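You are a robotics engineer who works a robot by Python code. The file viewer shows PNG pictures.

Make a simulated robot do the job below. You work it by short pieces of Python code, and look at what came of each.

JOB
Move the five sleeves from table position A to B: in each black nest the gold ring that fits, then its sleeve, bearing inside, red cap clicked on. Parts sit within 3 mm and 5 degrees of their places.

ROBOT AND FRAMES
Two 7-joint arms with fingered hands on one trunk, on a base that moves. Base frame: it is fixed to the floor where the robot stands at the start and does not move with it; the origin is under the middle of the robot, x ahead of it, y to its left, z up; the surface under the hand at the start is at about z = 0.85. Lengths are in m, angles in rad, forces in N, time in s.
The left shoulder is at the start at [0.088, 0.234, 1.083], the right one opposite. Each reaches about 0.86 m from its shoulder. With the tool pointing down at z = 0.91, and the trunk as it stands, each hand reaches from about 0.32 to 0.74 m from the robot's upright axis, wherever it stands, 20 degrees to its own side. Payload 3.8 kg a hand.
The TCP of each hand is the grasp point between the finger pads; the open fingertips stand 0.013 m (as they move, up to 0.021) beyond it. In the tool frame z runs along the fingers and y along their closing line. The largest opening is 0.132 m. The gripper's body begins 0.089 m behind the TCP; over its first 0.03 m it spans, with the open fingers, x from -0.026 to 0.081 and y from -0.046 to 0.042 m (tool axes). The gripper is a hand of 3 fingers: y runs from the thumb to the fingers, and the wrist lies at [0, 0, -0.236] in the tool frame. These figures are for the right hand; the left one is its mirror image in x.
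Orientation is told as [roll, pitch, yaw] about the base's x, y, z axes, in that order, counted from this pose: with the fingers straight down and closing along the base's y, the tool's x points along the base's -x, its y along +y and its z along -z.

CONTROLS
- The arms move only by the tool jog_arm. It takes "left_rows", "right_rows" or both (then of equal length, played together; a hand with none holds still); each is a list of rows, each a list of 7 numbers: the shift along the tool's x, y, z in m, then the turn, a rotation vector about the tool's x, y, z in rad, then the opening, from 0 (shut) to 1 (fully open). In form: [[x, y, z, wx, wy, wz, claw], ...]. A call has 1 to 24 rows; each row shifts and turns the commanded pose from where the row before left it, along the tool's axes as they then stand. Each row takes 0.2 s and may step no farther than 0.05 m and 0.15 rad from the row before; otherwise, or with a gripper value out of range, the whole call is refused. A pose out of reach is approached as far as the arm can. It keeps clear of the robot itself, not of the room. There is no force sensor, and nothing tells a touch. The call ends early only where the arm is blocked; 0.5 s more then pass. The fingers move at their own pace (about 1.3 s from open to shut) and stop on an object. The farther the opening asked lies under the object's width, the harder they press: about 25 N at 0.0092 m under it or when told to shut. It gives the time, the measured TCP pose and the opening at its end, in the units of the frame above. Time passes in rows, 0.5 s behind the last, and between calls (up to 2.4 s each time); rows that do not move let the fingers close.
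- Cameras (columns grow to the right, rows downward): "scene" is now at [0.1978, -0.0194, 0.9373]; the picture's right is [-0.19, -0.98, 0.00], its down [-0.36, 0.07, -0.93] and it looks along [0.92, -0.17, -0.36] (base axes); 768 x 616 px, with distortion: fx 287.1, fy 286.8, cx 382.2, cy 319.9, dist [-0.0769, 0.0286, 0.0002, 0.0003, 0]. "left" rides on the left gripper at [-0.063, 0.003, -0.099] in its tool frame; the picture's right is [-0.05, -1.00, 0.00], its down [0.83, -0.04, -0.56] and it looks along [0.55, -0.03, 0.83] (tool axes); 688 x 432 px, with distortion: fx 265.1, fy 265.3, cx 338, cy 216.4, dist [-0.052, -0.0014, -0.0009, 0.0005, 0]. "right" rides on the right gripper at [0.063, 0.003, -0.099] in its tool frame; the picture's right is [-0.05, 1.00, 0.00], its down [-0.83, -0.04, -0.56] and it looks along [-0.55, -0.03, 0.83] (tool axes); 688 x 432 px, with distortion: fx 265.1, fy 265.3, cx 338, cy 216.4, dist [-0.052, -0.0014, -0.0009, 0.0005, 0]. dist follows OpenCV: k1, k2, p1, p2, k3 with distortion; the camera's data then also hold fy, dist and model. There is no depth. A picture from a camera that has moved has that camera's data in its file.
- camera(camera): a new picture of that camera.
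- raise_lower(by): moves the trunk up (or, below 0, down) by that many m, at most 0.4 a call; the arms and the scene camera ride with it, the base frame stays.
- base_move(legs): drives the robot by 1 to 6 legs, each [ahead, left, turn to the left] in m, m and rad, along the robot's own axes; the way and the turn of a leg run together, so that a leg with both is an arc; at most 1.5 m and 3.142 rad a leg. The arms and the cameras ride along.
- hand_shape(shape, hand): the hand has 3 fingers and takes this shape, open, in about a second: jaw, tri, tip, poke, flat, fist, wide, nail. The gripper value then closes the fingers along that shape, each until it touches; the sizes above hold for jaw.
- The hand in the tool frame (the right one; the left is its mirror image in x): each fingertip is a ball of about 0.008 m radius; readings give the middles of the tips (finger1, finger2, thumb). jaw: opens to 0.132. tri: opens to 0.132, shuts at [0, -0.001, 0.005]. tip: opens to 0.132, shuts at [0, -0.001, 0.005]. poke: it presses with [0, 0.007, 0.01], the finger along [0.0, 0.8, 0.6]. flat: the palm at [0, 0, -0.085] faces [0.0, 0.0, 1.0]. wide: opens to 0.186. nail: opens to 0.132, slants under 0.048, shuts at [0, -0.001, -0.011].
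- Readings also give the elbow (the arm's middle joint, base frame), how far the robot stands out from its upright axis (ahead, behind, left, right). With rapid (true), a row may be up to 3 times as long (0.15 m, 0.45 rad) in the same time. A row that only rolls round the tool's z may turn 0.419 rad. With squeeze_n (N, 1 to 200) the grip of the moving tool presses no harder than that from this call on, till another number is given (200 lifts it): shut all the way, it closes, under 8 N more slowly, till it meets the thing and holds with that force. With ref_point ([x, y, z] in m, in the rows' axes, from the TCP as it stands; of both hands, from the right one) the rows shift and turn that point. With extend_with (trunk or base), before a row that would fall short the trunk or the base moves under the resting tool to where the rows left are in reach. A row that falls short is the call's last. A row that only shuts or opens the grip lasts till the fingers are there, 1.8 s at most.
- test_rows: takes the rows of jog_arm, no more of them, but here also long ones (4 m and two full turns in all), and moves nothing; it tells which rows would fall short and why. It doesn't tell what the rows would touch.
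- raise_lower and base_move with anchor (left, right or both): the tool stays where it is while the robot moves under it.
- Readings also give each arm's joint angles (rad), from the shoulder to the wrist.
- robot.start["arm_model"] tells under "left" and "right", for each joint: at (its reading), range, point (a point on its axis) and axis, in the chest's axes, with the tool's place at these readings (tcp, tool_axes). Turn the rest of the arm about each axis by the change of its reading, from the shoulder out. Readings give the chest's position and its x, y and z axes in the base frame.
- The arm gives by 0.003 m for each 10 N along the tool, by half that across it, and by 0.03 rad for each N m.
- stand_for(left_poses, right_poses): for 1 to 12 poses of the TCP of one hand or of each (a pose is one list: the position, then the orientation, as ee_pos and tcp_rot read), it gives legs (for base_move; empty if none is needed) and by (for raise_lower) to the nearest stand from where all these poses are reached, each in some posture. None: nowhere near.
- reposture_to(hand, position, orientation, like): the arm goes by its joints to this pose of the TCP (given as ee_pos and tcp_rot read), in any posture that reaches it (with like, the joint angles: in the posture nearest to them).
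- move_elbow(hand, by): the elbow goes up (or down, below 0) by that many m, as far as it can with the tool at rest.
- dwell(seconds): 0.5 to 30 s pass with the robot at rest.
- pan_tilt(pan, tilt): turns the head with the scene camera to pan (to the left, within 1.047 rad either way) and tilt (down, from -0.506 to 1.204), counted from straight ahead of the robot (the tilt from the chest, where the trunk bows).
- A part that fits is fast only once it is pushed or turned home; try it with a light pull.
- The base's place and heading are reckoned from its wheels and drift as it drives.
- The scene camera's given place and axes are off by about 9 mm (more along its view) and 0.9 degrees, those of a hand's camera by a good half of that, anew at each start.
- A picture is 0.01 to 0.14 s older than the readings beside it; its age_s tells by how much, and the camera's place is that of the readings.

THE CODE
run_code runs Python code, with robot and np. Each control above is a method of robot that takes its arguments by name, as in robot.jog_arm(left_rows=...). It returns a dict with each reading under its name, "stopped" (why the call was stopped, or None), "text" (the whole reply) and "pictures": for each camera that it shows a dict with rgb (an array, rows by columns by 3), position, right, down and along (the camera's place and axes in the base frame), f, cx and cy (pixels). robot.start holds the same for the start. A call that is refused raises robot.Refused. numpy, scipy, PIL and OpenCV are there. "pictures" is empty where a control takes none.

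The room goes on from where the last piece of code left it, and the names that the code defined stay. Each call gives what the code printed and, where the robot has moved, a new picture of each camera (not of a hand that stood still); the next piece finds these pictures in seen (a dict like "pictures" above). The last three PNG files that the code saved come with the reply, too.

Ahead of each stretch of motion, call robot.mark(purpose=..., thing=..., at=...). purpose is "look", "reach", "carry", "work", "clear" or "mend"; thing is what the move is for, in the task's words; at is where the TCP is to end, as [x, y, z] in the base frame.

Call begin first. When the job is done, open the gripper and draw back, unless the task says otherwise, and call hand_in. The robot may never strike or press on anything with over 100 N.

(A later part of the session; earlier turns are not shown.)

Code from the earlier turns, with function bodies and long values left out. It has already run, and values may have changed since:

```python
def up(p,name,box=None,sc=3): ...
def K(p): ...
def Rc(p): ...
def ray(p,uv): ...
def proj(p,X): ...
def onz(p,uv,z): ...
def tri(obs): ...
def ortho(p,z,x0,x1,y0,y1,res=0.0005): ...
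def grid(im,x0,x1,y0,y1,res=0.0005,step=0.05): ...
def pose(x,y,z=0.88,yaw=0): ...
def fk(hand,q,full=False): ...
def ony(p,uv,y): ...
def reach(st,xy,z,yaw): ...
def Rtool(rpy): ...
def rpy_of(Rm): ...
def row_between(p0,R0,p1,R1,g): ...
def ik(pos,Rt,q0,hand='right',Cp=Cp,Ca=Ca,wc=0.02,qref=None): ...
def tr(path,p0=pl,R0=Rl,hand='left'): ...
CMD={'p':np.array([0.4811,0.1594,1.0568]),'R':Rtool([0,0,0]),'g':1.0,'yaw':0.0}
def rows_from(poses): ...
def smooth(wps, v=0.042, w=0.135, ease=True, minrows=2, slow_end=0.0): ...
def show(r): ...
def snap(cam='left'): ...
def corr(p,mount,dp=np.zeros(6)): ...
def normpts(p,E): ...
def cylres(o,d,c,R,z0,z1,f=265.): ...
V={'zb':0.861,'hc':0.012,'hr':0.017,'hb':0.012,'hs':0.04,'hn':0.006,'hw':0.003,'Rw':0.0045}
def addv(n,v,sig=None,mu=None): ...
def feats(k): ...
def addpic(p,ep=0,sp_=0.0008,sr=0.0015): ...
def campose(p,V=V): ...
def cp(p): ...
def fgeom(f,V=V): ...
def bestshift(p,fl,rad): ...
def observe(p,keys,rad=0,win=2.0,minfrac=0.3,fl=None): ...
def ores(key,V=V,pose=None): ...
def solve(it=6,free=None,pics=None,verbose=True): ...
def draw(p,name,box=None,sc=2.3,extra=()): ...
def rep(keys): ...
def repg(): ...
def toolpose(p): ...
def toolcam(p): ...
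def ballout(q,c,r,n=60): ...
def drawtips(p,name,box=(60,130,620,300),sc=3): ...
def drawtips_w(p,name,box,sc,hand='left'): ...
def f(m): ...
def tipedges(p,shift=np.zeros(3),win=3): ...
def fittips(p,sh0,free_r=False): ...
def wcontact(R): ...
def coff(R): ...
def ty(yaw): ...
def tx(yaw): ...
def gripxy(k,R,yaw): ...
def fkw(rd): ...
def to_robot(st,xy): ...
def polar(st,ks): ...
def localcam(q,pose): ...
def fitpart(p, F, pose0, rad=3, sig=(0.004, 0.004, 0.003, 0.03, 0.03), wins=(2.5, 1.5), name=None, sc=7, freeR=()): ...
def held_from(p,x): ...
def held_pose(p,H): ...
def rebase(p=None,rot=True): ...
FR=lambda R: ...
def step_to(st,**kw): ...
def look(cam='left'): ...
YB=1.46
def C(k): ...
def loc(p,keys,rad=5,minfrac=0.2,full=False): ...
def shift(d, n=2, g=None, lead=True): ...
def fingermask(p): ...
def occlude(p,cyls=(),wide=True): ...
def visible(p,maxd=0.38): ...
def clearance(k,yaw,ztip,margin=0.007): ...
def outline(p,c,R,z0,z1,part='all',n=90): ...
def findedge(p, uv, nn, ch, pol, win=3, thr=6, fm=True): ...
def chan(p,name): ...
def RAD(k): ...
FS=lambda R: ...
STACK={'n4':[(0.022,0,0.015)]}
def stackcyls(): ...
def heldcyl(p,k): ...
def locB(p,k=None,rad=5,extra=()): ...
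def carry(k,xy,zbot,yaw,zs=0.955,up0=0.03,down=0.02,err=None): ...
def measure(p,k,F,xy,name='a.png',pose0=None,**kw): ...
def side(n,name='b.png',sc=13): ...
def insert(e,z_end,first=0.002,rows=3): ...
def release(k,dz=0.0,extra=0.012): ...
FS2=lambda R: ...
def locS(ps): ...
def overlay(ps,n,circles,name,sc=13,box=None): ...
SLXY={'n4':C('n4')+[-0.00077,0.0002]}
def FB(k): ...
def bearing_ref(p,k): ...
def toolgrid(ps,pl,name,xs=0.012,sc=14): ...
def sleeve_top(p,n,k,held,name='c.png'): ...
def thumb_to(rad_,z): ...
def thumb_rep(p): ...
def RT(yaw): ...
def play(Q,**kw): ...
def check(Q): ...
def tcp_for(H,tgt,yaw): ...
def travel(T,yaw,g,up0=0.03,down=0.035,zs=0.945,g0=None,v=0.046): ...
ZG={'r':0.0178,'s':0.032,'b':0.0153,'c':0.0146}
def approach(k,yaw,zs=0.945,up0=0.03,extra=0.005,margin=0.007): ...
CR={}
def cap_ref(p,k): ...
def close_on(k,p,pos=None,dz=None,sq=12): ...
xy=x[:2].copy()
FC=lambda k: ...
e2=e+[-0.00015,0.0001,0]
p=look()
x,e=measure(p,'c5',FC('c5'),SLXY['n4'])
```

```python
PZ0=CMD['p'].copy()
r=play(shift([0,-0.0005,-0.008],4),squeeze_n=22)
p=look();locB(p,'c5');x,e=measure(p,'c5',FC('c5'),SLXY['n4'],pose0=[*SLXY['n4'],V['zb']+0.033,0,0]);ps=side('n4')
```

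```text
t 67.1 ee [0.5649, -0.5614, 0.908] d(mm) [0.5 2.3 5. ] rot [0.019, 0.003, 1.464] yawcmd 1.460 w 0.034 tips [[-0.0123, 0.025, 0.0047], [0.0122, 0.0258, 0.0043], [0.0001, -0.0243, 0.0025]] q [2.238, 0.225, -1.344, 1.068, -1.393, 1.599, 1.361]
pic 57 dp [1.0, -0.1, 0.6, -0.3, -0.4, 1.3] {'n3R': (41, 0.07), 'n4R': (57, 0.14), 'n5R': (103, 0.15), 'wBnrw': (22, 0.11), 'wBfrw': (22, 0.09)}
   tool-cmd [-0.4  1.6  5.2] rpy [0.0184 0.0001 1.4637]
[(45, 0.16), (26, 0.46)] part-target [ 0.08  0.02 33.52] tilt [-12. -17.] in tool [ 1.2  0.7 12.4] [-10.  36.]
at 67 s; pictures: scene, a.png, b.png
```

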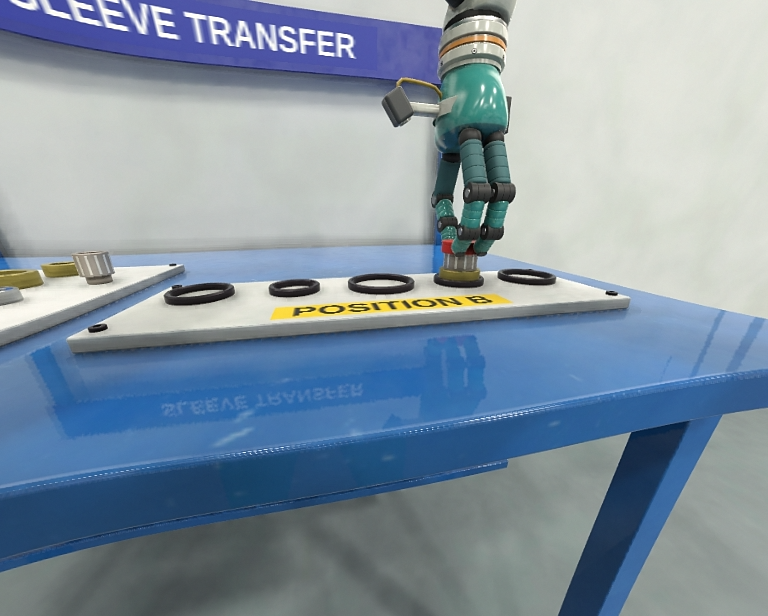

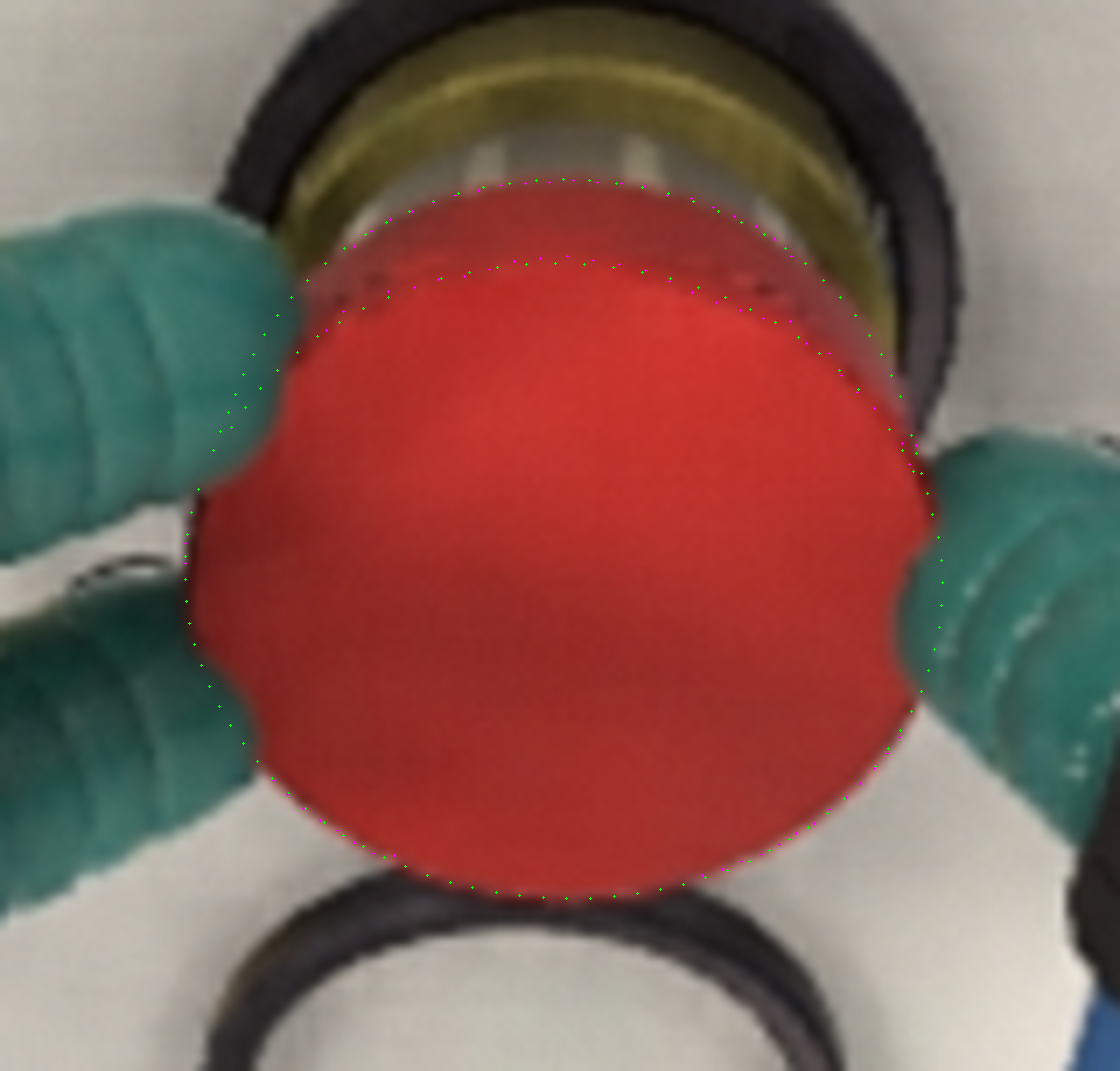

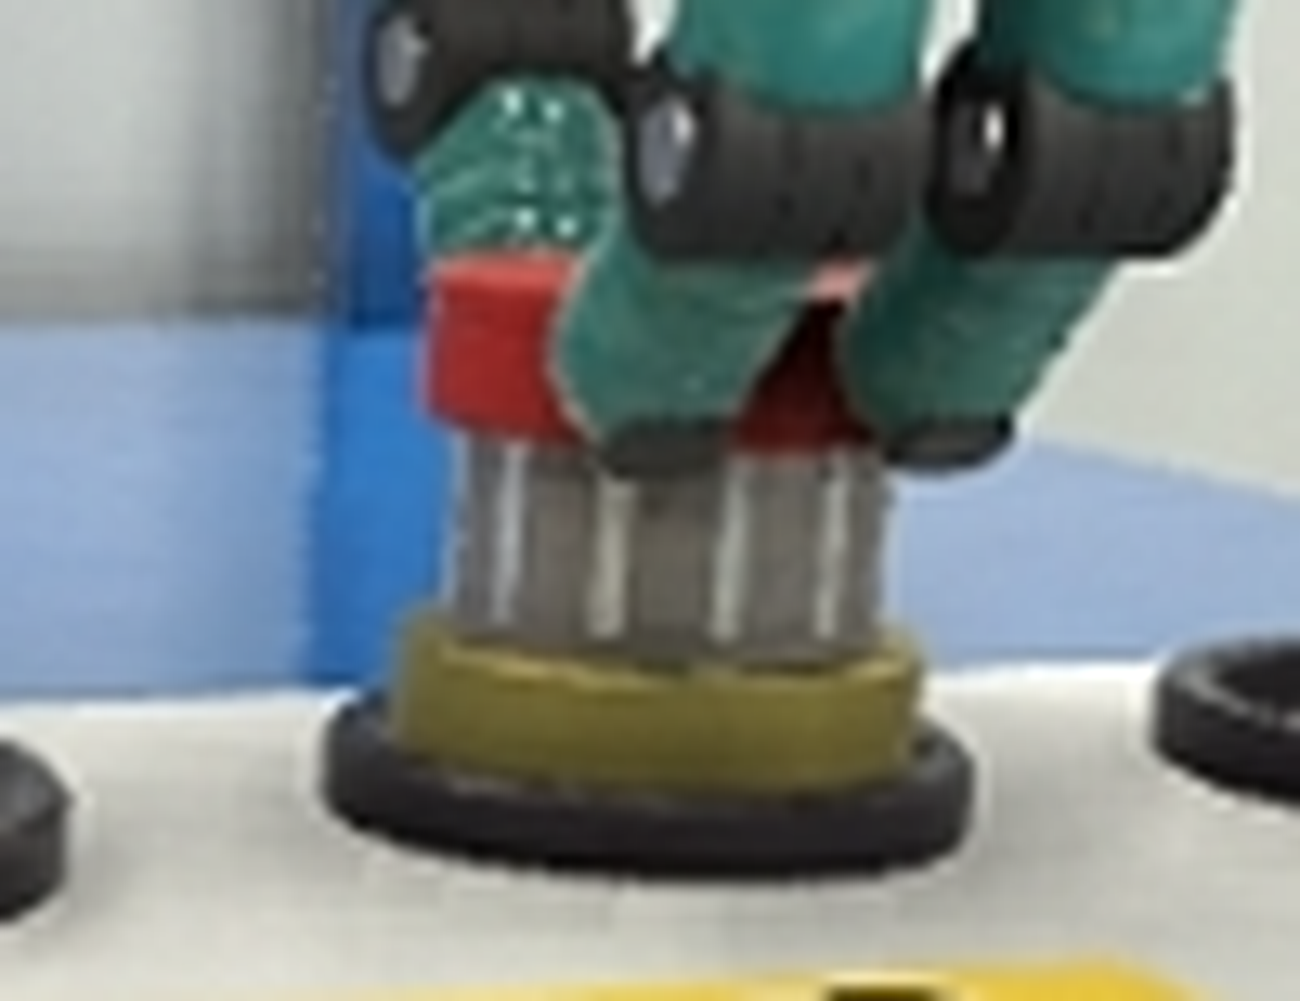

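```python
r=play(shift([0,0,0.0105],3))
p=look();locB(p,'c5');x,e=measure(p,'c5',FC('c5'),SLXY['n4'],pose0=[*SLXY['n4'],V['zb']+0.037,0,0]);ps=side('n4')
```

```text
t 68.0 ee [0.563, -0.5613, 0.9126] d(mm) [-1.4  2.4 -0.9] rot [0.018, 0.001, 1.465] yawcmd 1.460 w 0.0335 tips [[-0.0121, 0.0226, 0.0052], [0.0119, 0.025, 0.0048], [0.0001, -0.0243, 0.0025]] q [2.246, 0.227, -1.339, 1.07, -1.386, 1.607, 1.363]
pic 59 dp [-0.2, -0.2, 0.2, -0.3, -0.2, 0.2] {'n3R': (42, 0.09), 'n4R': (60, 0.15), 'n5R': (97, 0.16), 'wBnrw': (21, 0.07), 'wBfrw': (22, 0.11)}
   tool-cmd [-1.4  1.3 -0.3] rpy [ 0.0189 -0.0013  1.4626]
[(47, 0.2), (25, 0.3)] part-target [-0.36 -0.71 37.22] tilt [-13. -29.] in tool [ 1.6  0.  13.7] [-11.  50.]
at 69 s; pictures: scene, left, a.png, b.png
```

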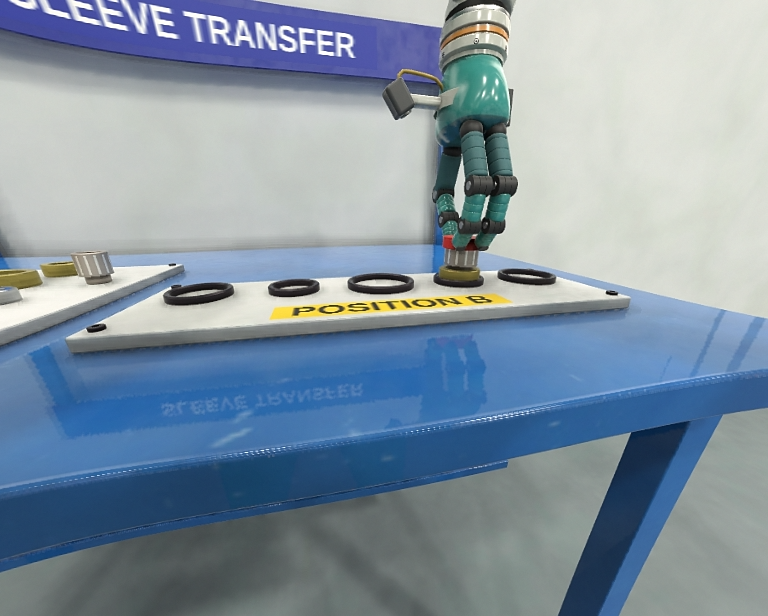

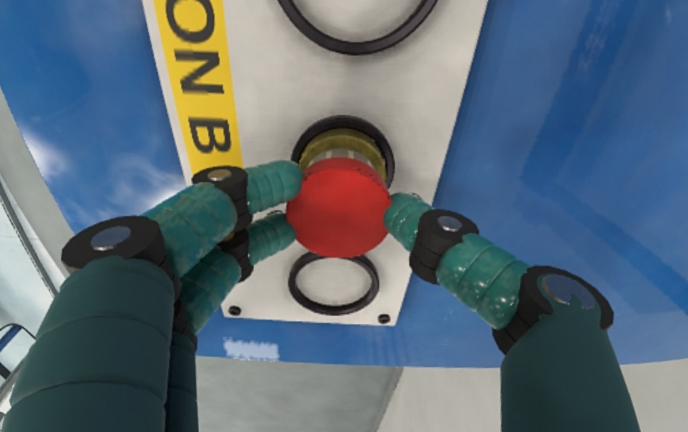

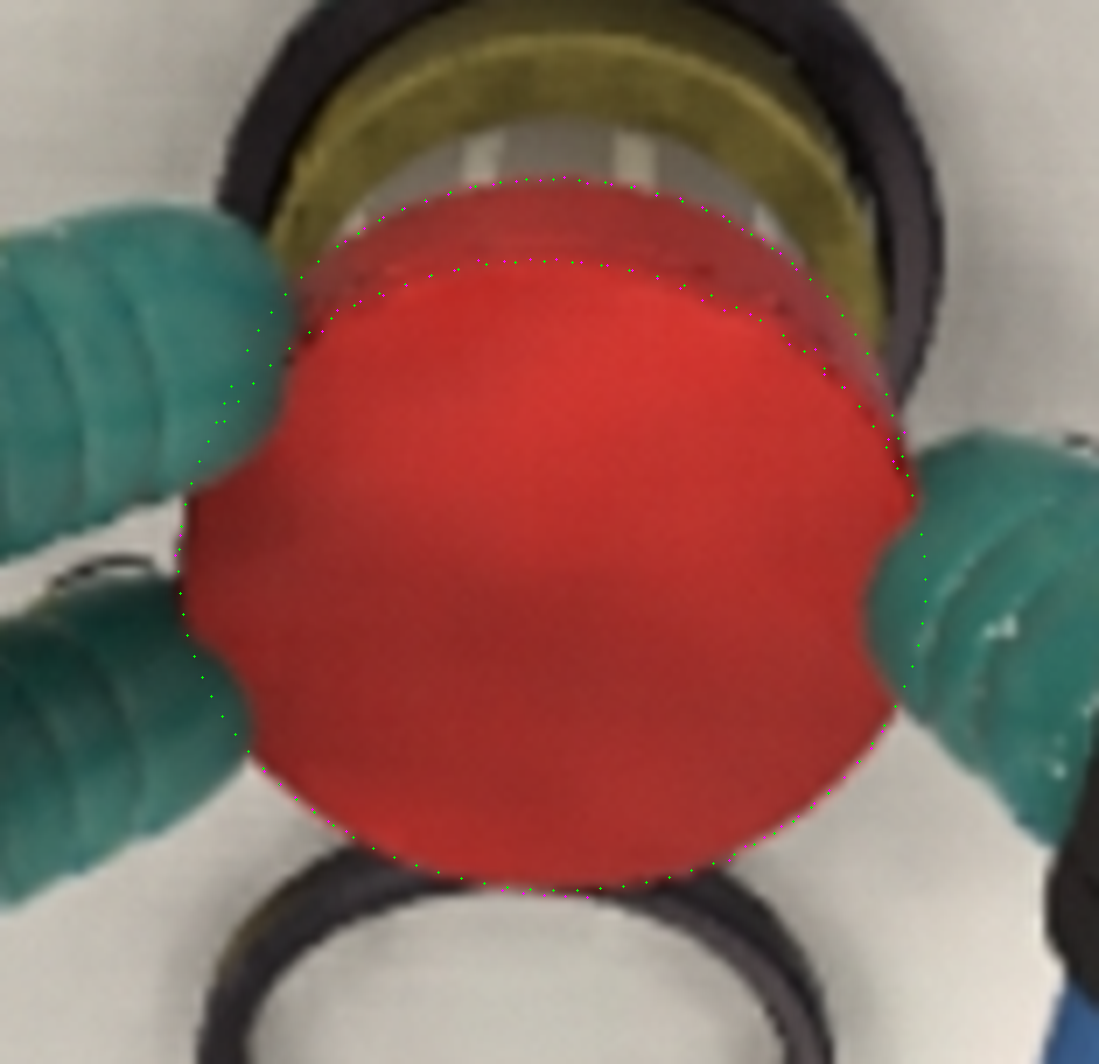

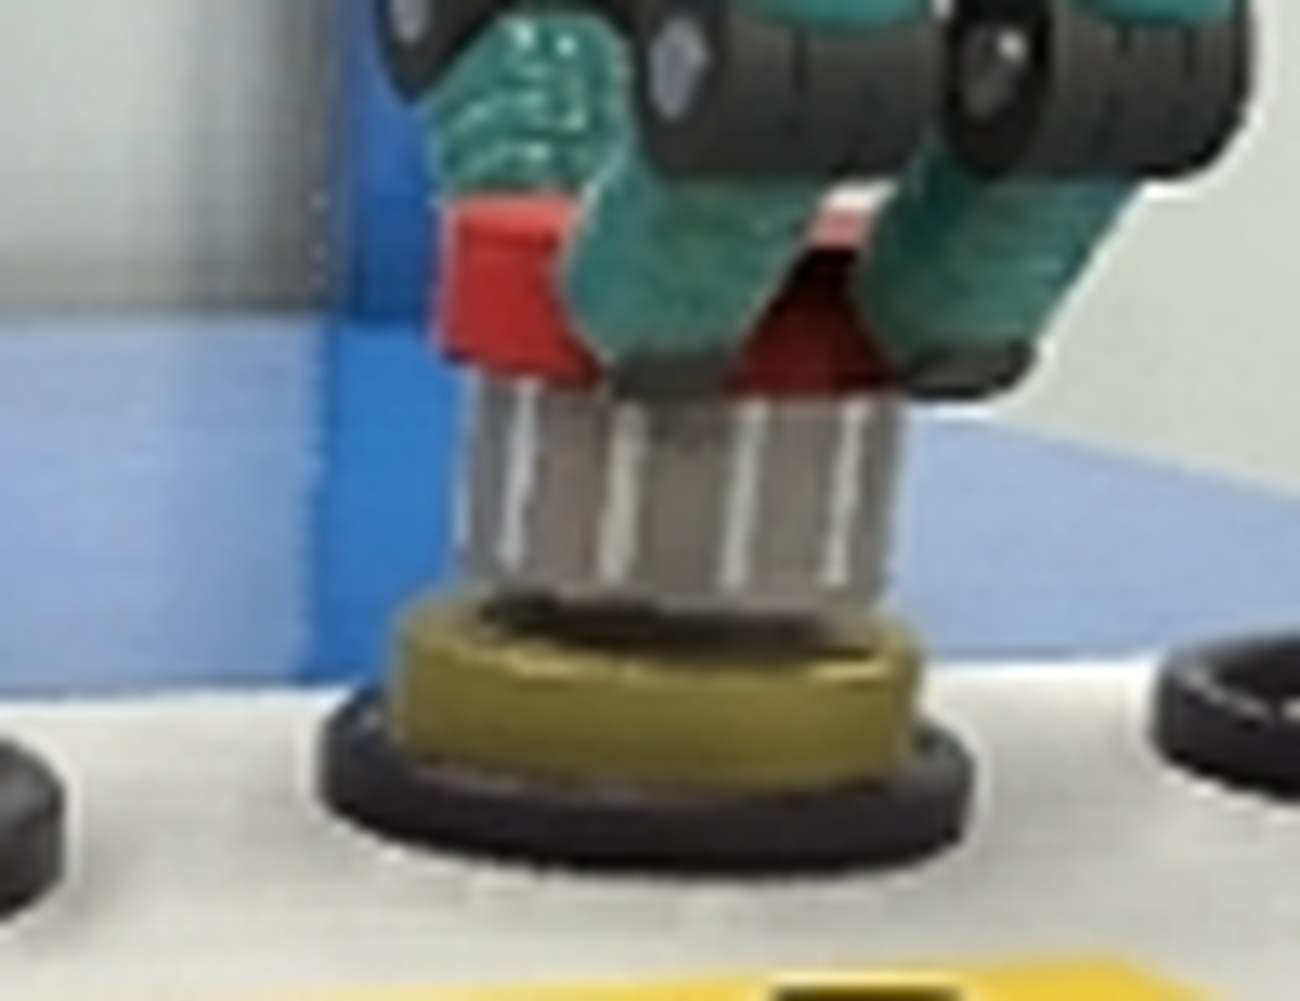

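```python
robot.mark(purpose='work',thing='red cap',at=[0.563,-0.563,0.909])
def setdown_release(k,dz,extra=0.012):
    P=CMD['p']+[0,0,dz];y=CMD['yaw'];go=(2*RAD(k)+extra)/0.132
    r=play([[*(CMD['p']+[0,0,dz*0.6]),y,0],[*P,y,0]])
    return release(k,extra=extra)
p=setdown_release('c5',-0.0045);STACK['n4'].append((0.0208,0.033,0.045));locB(p)
x,e=measure(p,'c5',FC('c5'),C('n4'),pose0=[*SLXY['n4'],V['zb']+0.0335,0,0]);ps=side('n4')
for k in('r3','s1','b3','c2','r2','s2','b4','c4'):
    print(k,[(round(yw,2),clearance(k,yw,ZG[k[0]]-0.0044)) for yw in (0.5,0.8,1.1,1.46,1.8,2.1,2.4)])
```

```text
t 69.5 ee [0.5638, -0.5634, 0.9097] d(mm) [-0.6  0.3  0.7] rot [0.018, 0.001, 1.465] yawcmd 1.460 w 0.0334 tips [[-0.0119, 0.0218, 0.0047], [0.0119, 0.025, 0.0048], [0.0001, -0.0243, 0.0025]] q [2.241, 0.225, -1.342, 1.072, -1.389, 1.6, 1.363]
t 70.6 ee [0.5636, -0.5636, 0.9092] d(mm) [-0.8  0.1  0.2] rot [0.02, 0.003, 1.465] yawcmd 1.460 w 0.0538 tips [[-0.0128, 0.034, 0.0049], [0.0121, 0.0337, 0.0049], [0.0002, -0.0348, 0.0033]] q [2.239, 0.225, -1.342, 1.072, -1.389, 1.6, 1.363]
pic 61 dp [-0.6, -0.7, 0.3, -0.1, 0.0, 1.0] {'n3R': (41, 0.08), 'n4R': (70, 0.17), 'n5R': (99, 0.16), 'wBnrw': (22, 0.13), 'wBfrw': (22, 0.13)}
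   tool-cmd [-1.4  1.2 -0.2] rpy [ 0.0195 -0.0007  1.4624]
[(78, 0.13), (26, 0.42)] part-target [-0.66 -0.09 34.11] tilt [27.  6.] in tool [ 1.  -0.4 12.3] [25. 11.]
r3 [(0.5, (0.0161, 's4')), (0.8, (0.0164, 'r4')), (1.1, (0.0022, 'r4')), (1.46, (-0.004, 'r4')), (1.8, (0.0048, 'r4')), (2.1, (0.0133, 'b4')), (2.4, (0.0124, 'b4'))]
s1 [(0.5, (0.0255, 's2')), (0.8, (0.0336, 'b3')), (1.1, (0.0288, 's3')), (1.46, (0.0095, 's3')), (1.8, (0.0002, 's3')), (2.1, (0.0007, 's3')), (2.4, (-0.0058, 's2'))]
b3 [(0.5, (-0.013, 's3')), (0.8, (-0.0052, 's3')), (1.1, (0.0087, 's1')), (1.46, (0.008, 's1')), (1.8, (0.0178, 'r1')), (2.1, (0.0106, 'c4')), (2.4, (0.0085, 'c4'))]
c2 [(0.5, (-0.0017, 's3')), (0.8, (0.0119, 's3')), (1.1, (0.0301, 's3')), (1.46, (0.0527, 's3')), (1.8, (0.0362, 'c1')), (2.1, (0.0264, 'c1')), (2.4, (0.0256, 's1'))]
r2 [(0.5, (0.024, 'b5')), (0.8, (0.0262, 'r1')), (1.1, (0.0147, 'r1')), (1.46, (0.012, 'r1')), (1.8, (0.0116, 'r1')), (2.1, (0.0175, 'r1')), (2.4, (0.0193, 'b5'))]
s2 [(0.5, (0.0087, 's1')), (0.8, (0.0182, 'c4')), (1.1, (0.0176, 'c4')), (1.46, (0.0235, 'c4')), (1.8, (0.0266, 's1')), (2.1, (0.0128, 's1')), (2.4, (0.0012, 's1'))]
b4 [(0.5, (0.0012, 'c4')), (0.8, (-0.002, 'c4')), (1.1, (0.0008, 'c4')), (1.46, (-0.0018, 'c4')), (1.8, (0.0042, 'c4')), (2.1, (0.0076, 'r3')), (2.4, (0.0101, 'r3'))]
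c4 [(0.5, (-0.0017, 's2')), (0.8, (-0.0087, 's2')), (1.1, (-0.008, 's2')), (1.46, (-0.0022, 's2')), (1.8, (0.0159, 's2')), (2.1, (0.0182, 'b3')), (2.4, (0.0095, 'b3'))]
at 71 s; pictures: scene, left, a.png, b.png
```

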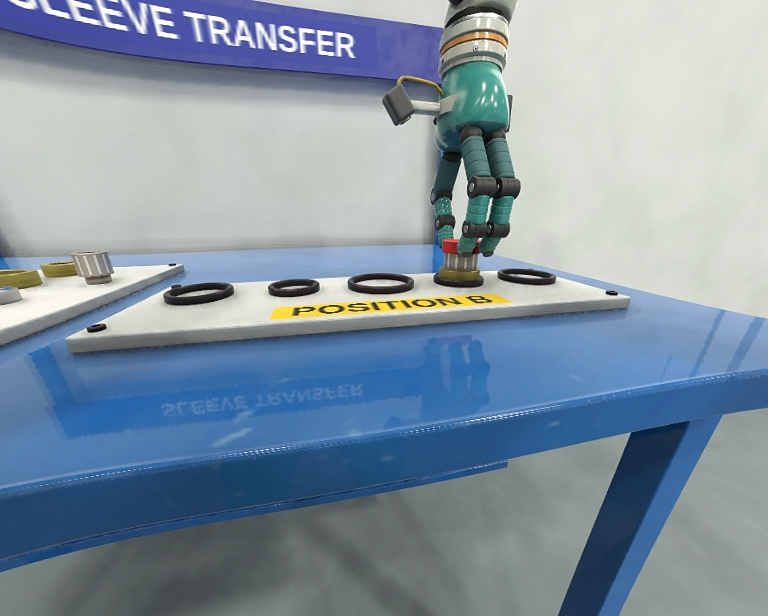

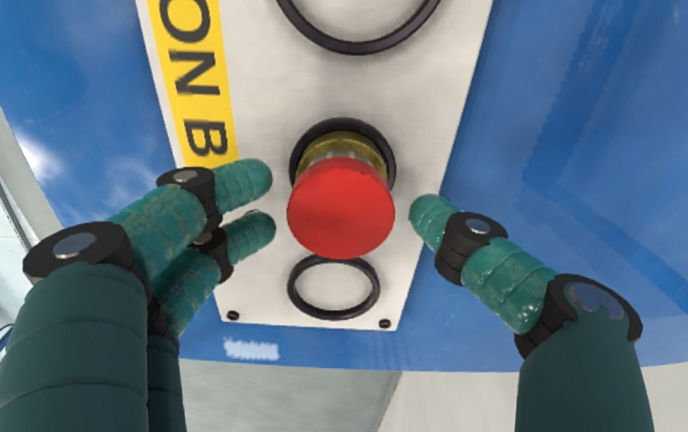

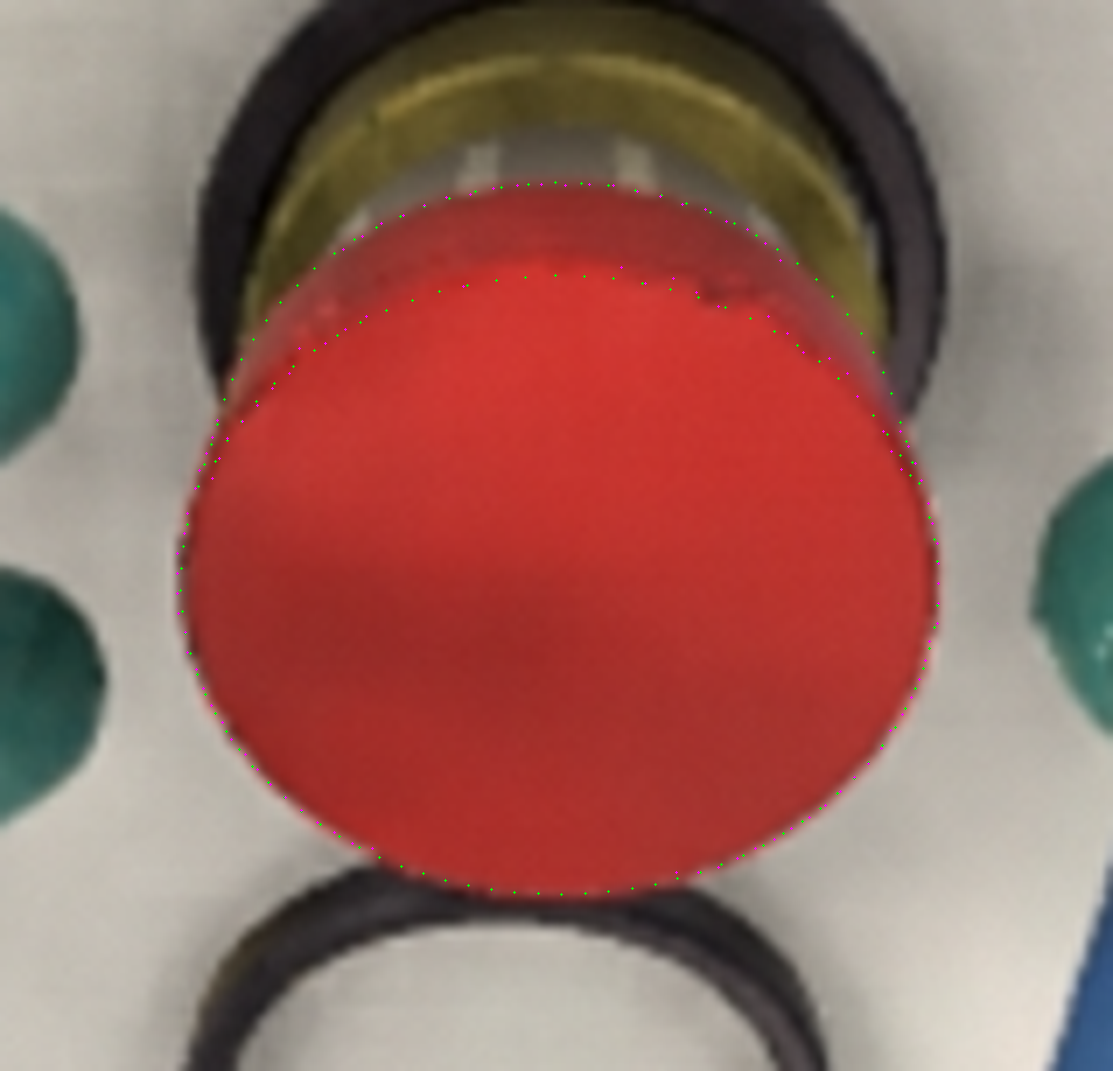

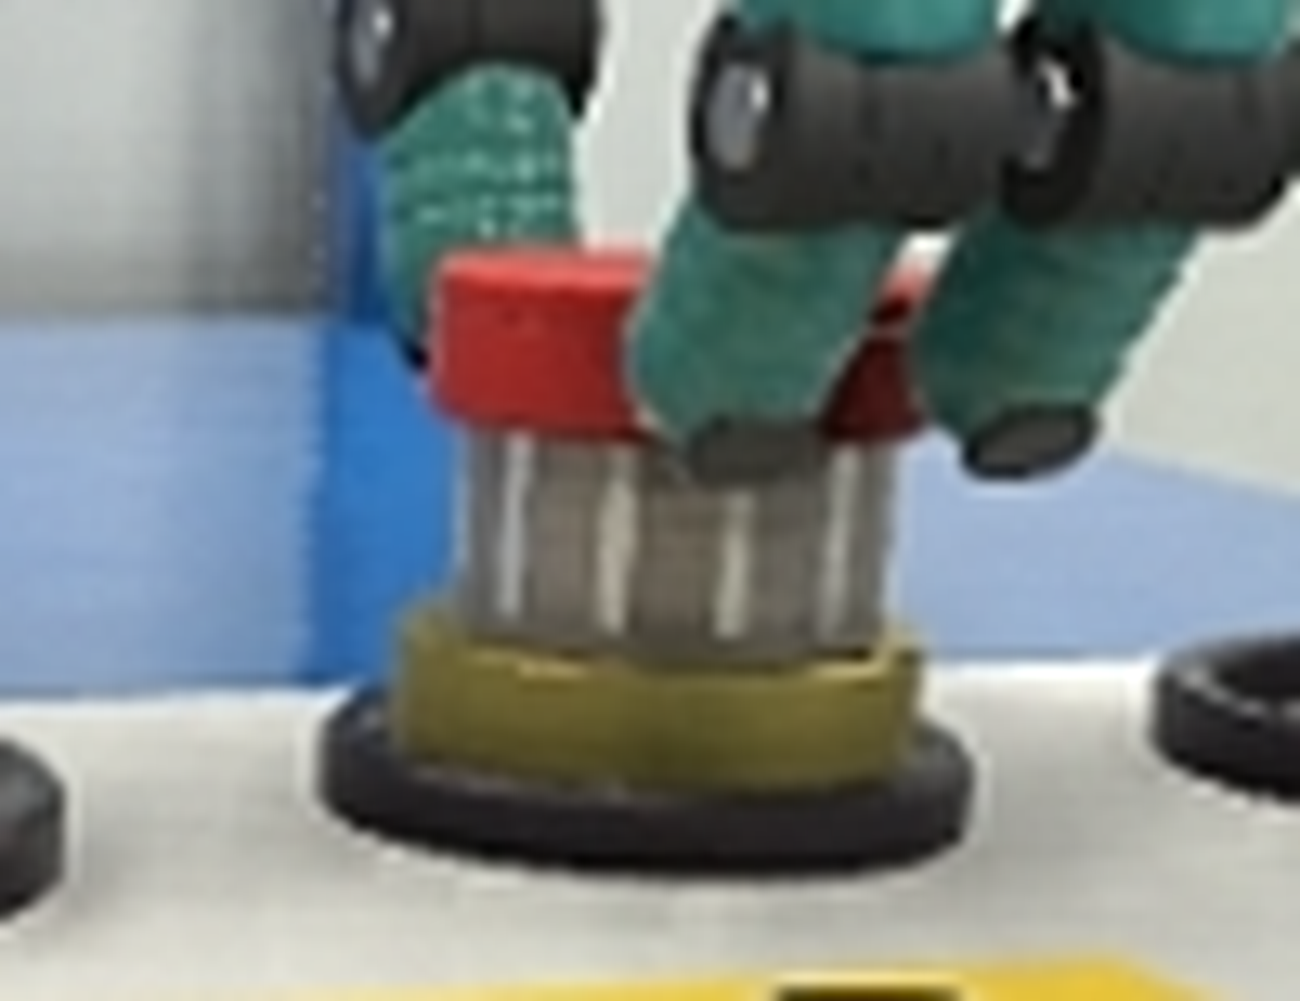

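```python
FR=lambda R:[(R,0,0.015,'gold',1,'all'),(R-0.0068,0.015,0.015,'R',-1,'all')]
def pick_ring(k,yaw,**kw):
    p=approach(k,yaw,extra=0.002,**kw);R=RAD(k)
    x,info=fitpart(p,FR(R),[*C(k),V['zb'],0,0],sig=(.004,.004,.0003,.01,.01),rad=2);print('ring',(x*1e3).round(1),info,'map',(C(k)*1e3).round(1))
    assert np.linalg.norm(x[:2]-C(k))<0.002
    p=close_on(k,p,sq=12);x,e=measure(p,k,FR(R),C(k),pose0=[*C(k),V['zb'],0,0]);return p,x
p,x=pick_ring('r3',0.85,up0=0.025);HELD=held_from(p,x)
```

```text
clearance (0.0138, 'r4')
18 rows None
t 74.6 ee [0.706, -0.0778, 0.8817] d(mm) [-0.7  0.6 -1.1] rot [0.017, -0.001, 0.851] yawcmd 0.850 w 0.0719 tips [[-0.0112, 0.0435, 0.0048], [0.0114, 0.0443, 0.0057], [-0.0005, -0.0451, 0.0035]] q [1.831, 1.388, -1.264, 1.55, -1.438, 1.576, 0.012]
pic 63 dp [1.0, 0.6, -0.5, -1.4, -0.7, -1.5] {'r3R': (110, 0.38), 'r4R': (134, 0.2), 'c4R': (62, 0.47), 'b4R': (86, 0.67), 'b4i': (14, 0.99), 's4R': (60, 0.45), 'wAfrw': (24, 0.3), 'wBflw': (19, 0.2), 'n1R': (70, 0.18)}
   tool-cmd [-0.6  1.4 -0.9] rpy [ 0.017  -0.0015  0.8502]
part in tool [ 0.3 -0.5 19.6] tool above board 19.6
ring [706.2 -77.6 862.1  19.5  -2.4] [(95, 0.2), (90, 0.26)] map [706.  -77.3]
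correction [ 0.3 -0.7 -1.8]
t 76.1 ee [0.7067, -0.0775, 0.8797] d(mm) [-0.3  1.5 -1.3] rot [0.017, 0.001, 0.851] yawcmd 0.850 w 0.0511 tips [[-0.0118, 0.0337, 0.0046], [0.0122, 0.0346, 0.0054], [-0.0002, -0.0353, 0.0028]] q [1.827, 1.384, -1.264, 1.546, -1.44, 1.573, 0.012]
expected width 0.0530
pic 64 dp [0.6, 1.1, -0.9, -1.9, -1.1, -2.6] {'r4R': (135, 0.27), 'b4R': (73, 0.64), 'b4i': (17, 0.65), 's4R': (55, 0.55), 'wAfrw': (24, 0.32), 'wBflw': (19, 0.12)}
   tool-cmd [-0.2  1.5 -1.4] rpy [0.0164 0.0008 0.8488]
tool above board 17.3
[(64, 0.19), (92, 0.27)] part-target [ 0.49 -0.45 -0.56] tilt [14. -1.] in tool [ 0.4 -0.2 17.8] [12.  8.]
at 76 s; pictures: scene, left, a.png
```

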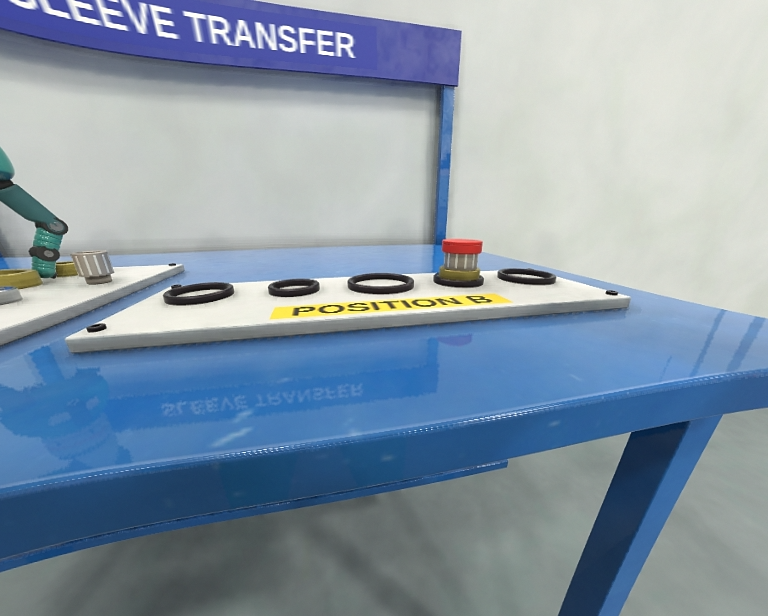

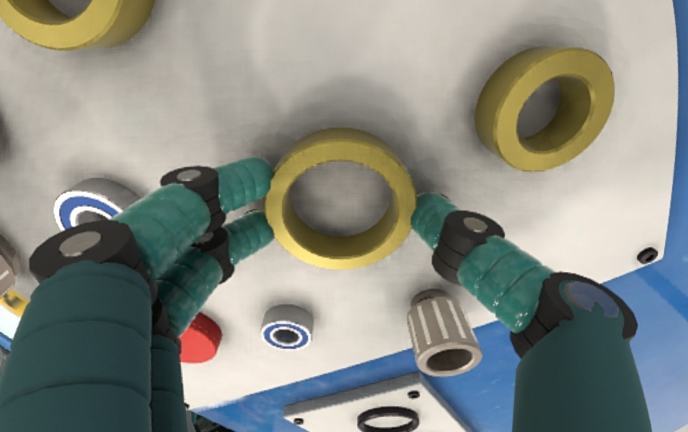

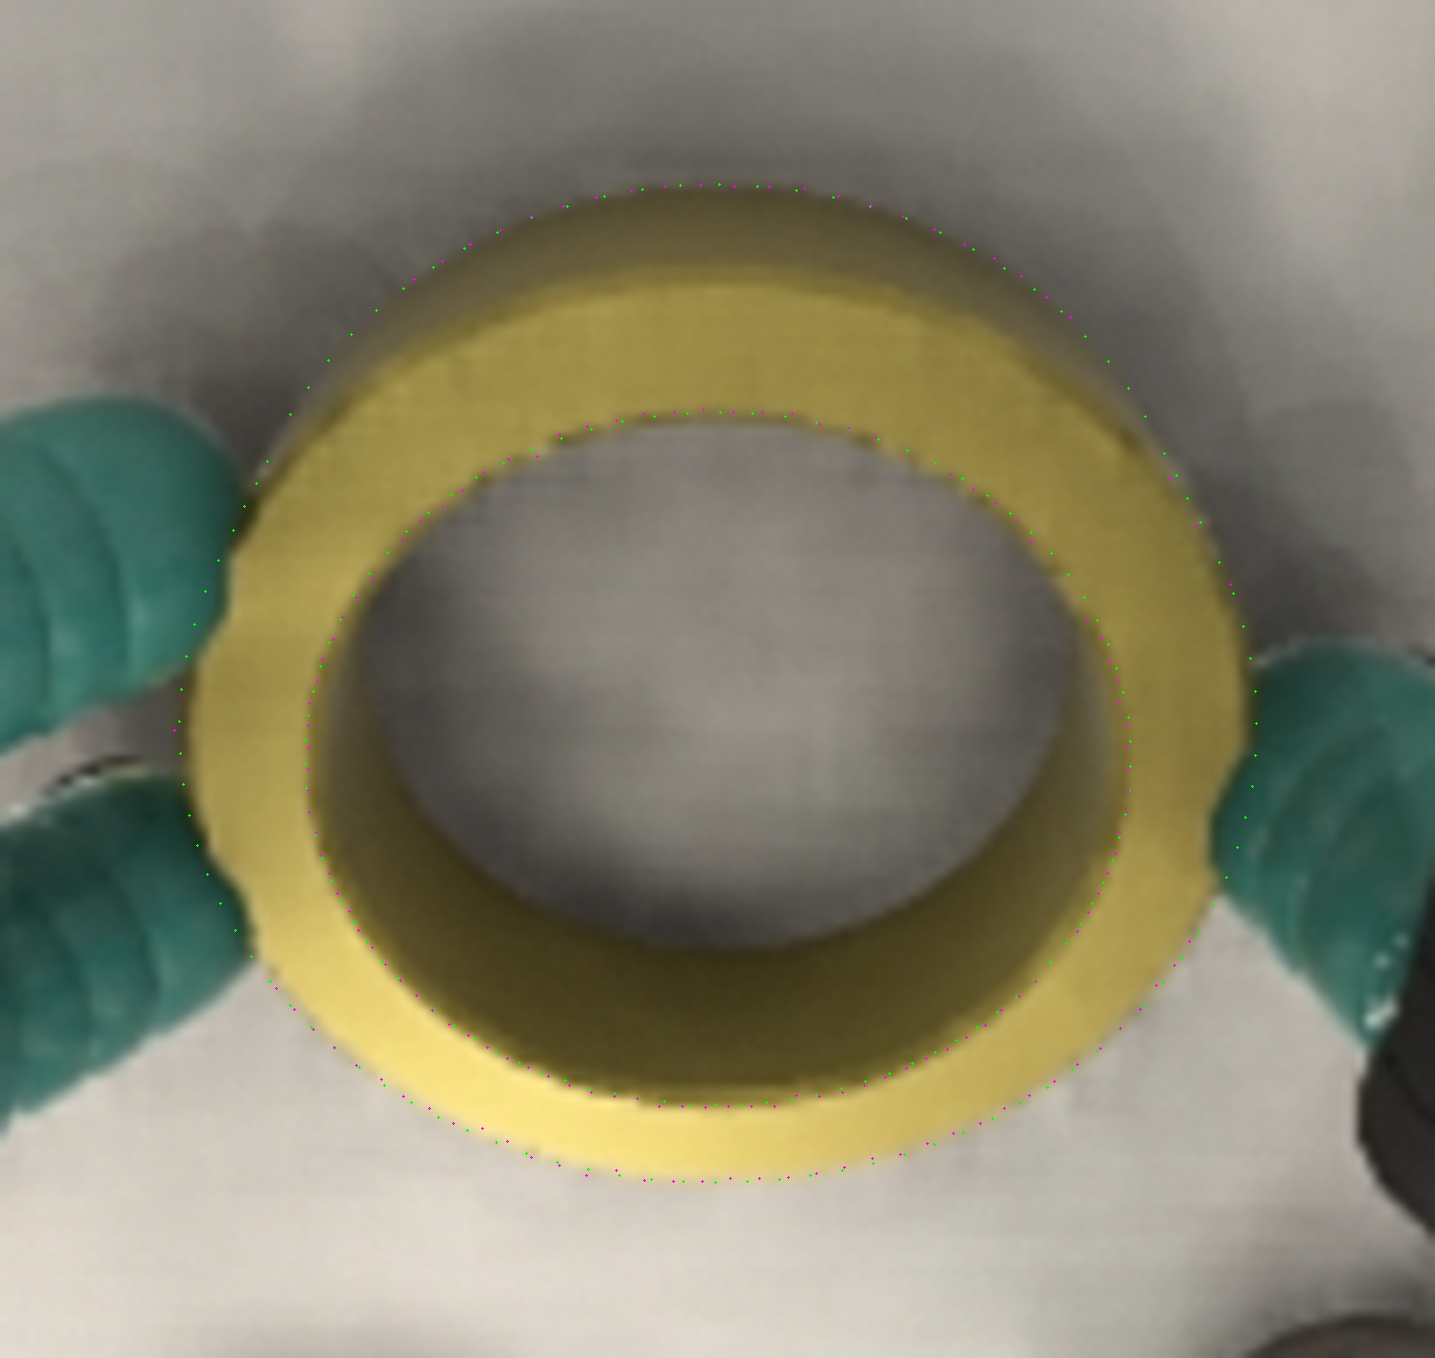

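```python
ERRB=np.array([-0.0008,0.001,-0.0003])
def wait_still():
    return look()
p=carry('r3',C('n3'),0.0105,YB,zs=0.935,up0=0.035,down=0.025)
x,e=measure(p,'r3',FR(RAD('r3')),C('n3'),sc=5);ps=side('n3');draw(p,'c.png',(180,0,500,380),3)
```

```text
17 rows None
t 79.9 ee [0.574, -0.4756, 0.8903] d(mm) [-0.2  1.4 -0.6] rot [0.025, 0.007, 1.457] yawcmd 1.460 w 0.0506 tips [[-0.0118, 0.0334, 0.005], [0.0122, 0.0346, 0.0054], [0.0001, -0.0339, 0.004]] q [2.131, 0.51, -1.332, 1.456, -1.424, 1.571, 1.438]
pic 65 dp [1.3, 0.3, -0.4, 0.2, -0.4, -0.1] {'n3R': (51, 0.23), 'n4R': (75, 0.17), 'n5R': (46, 0.23), 'wBnrw': (17, 0.15), 'wBfrw': (17, 0.13)}
   tool-cmd [-1.3  0.9 -0.7] rpy [0.0232 0.0057 1.4574]
[(50, 0.23), (70, 0.33)] part-target [-0.73 -0.01 10.18] tilt [25. 16.] in tool [ 0.2 -0.1 17.7] [29.  4.]
at 80 s; pictures: scene, left, a.png, b.png, c.png
```

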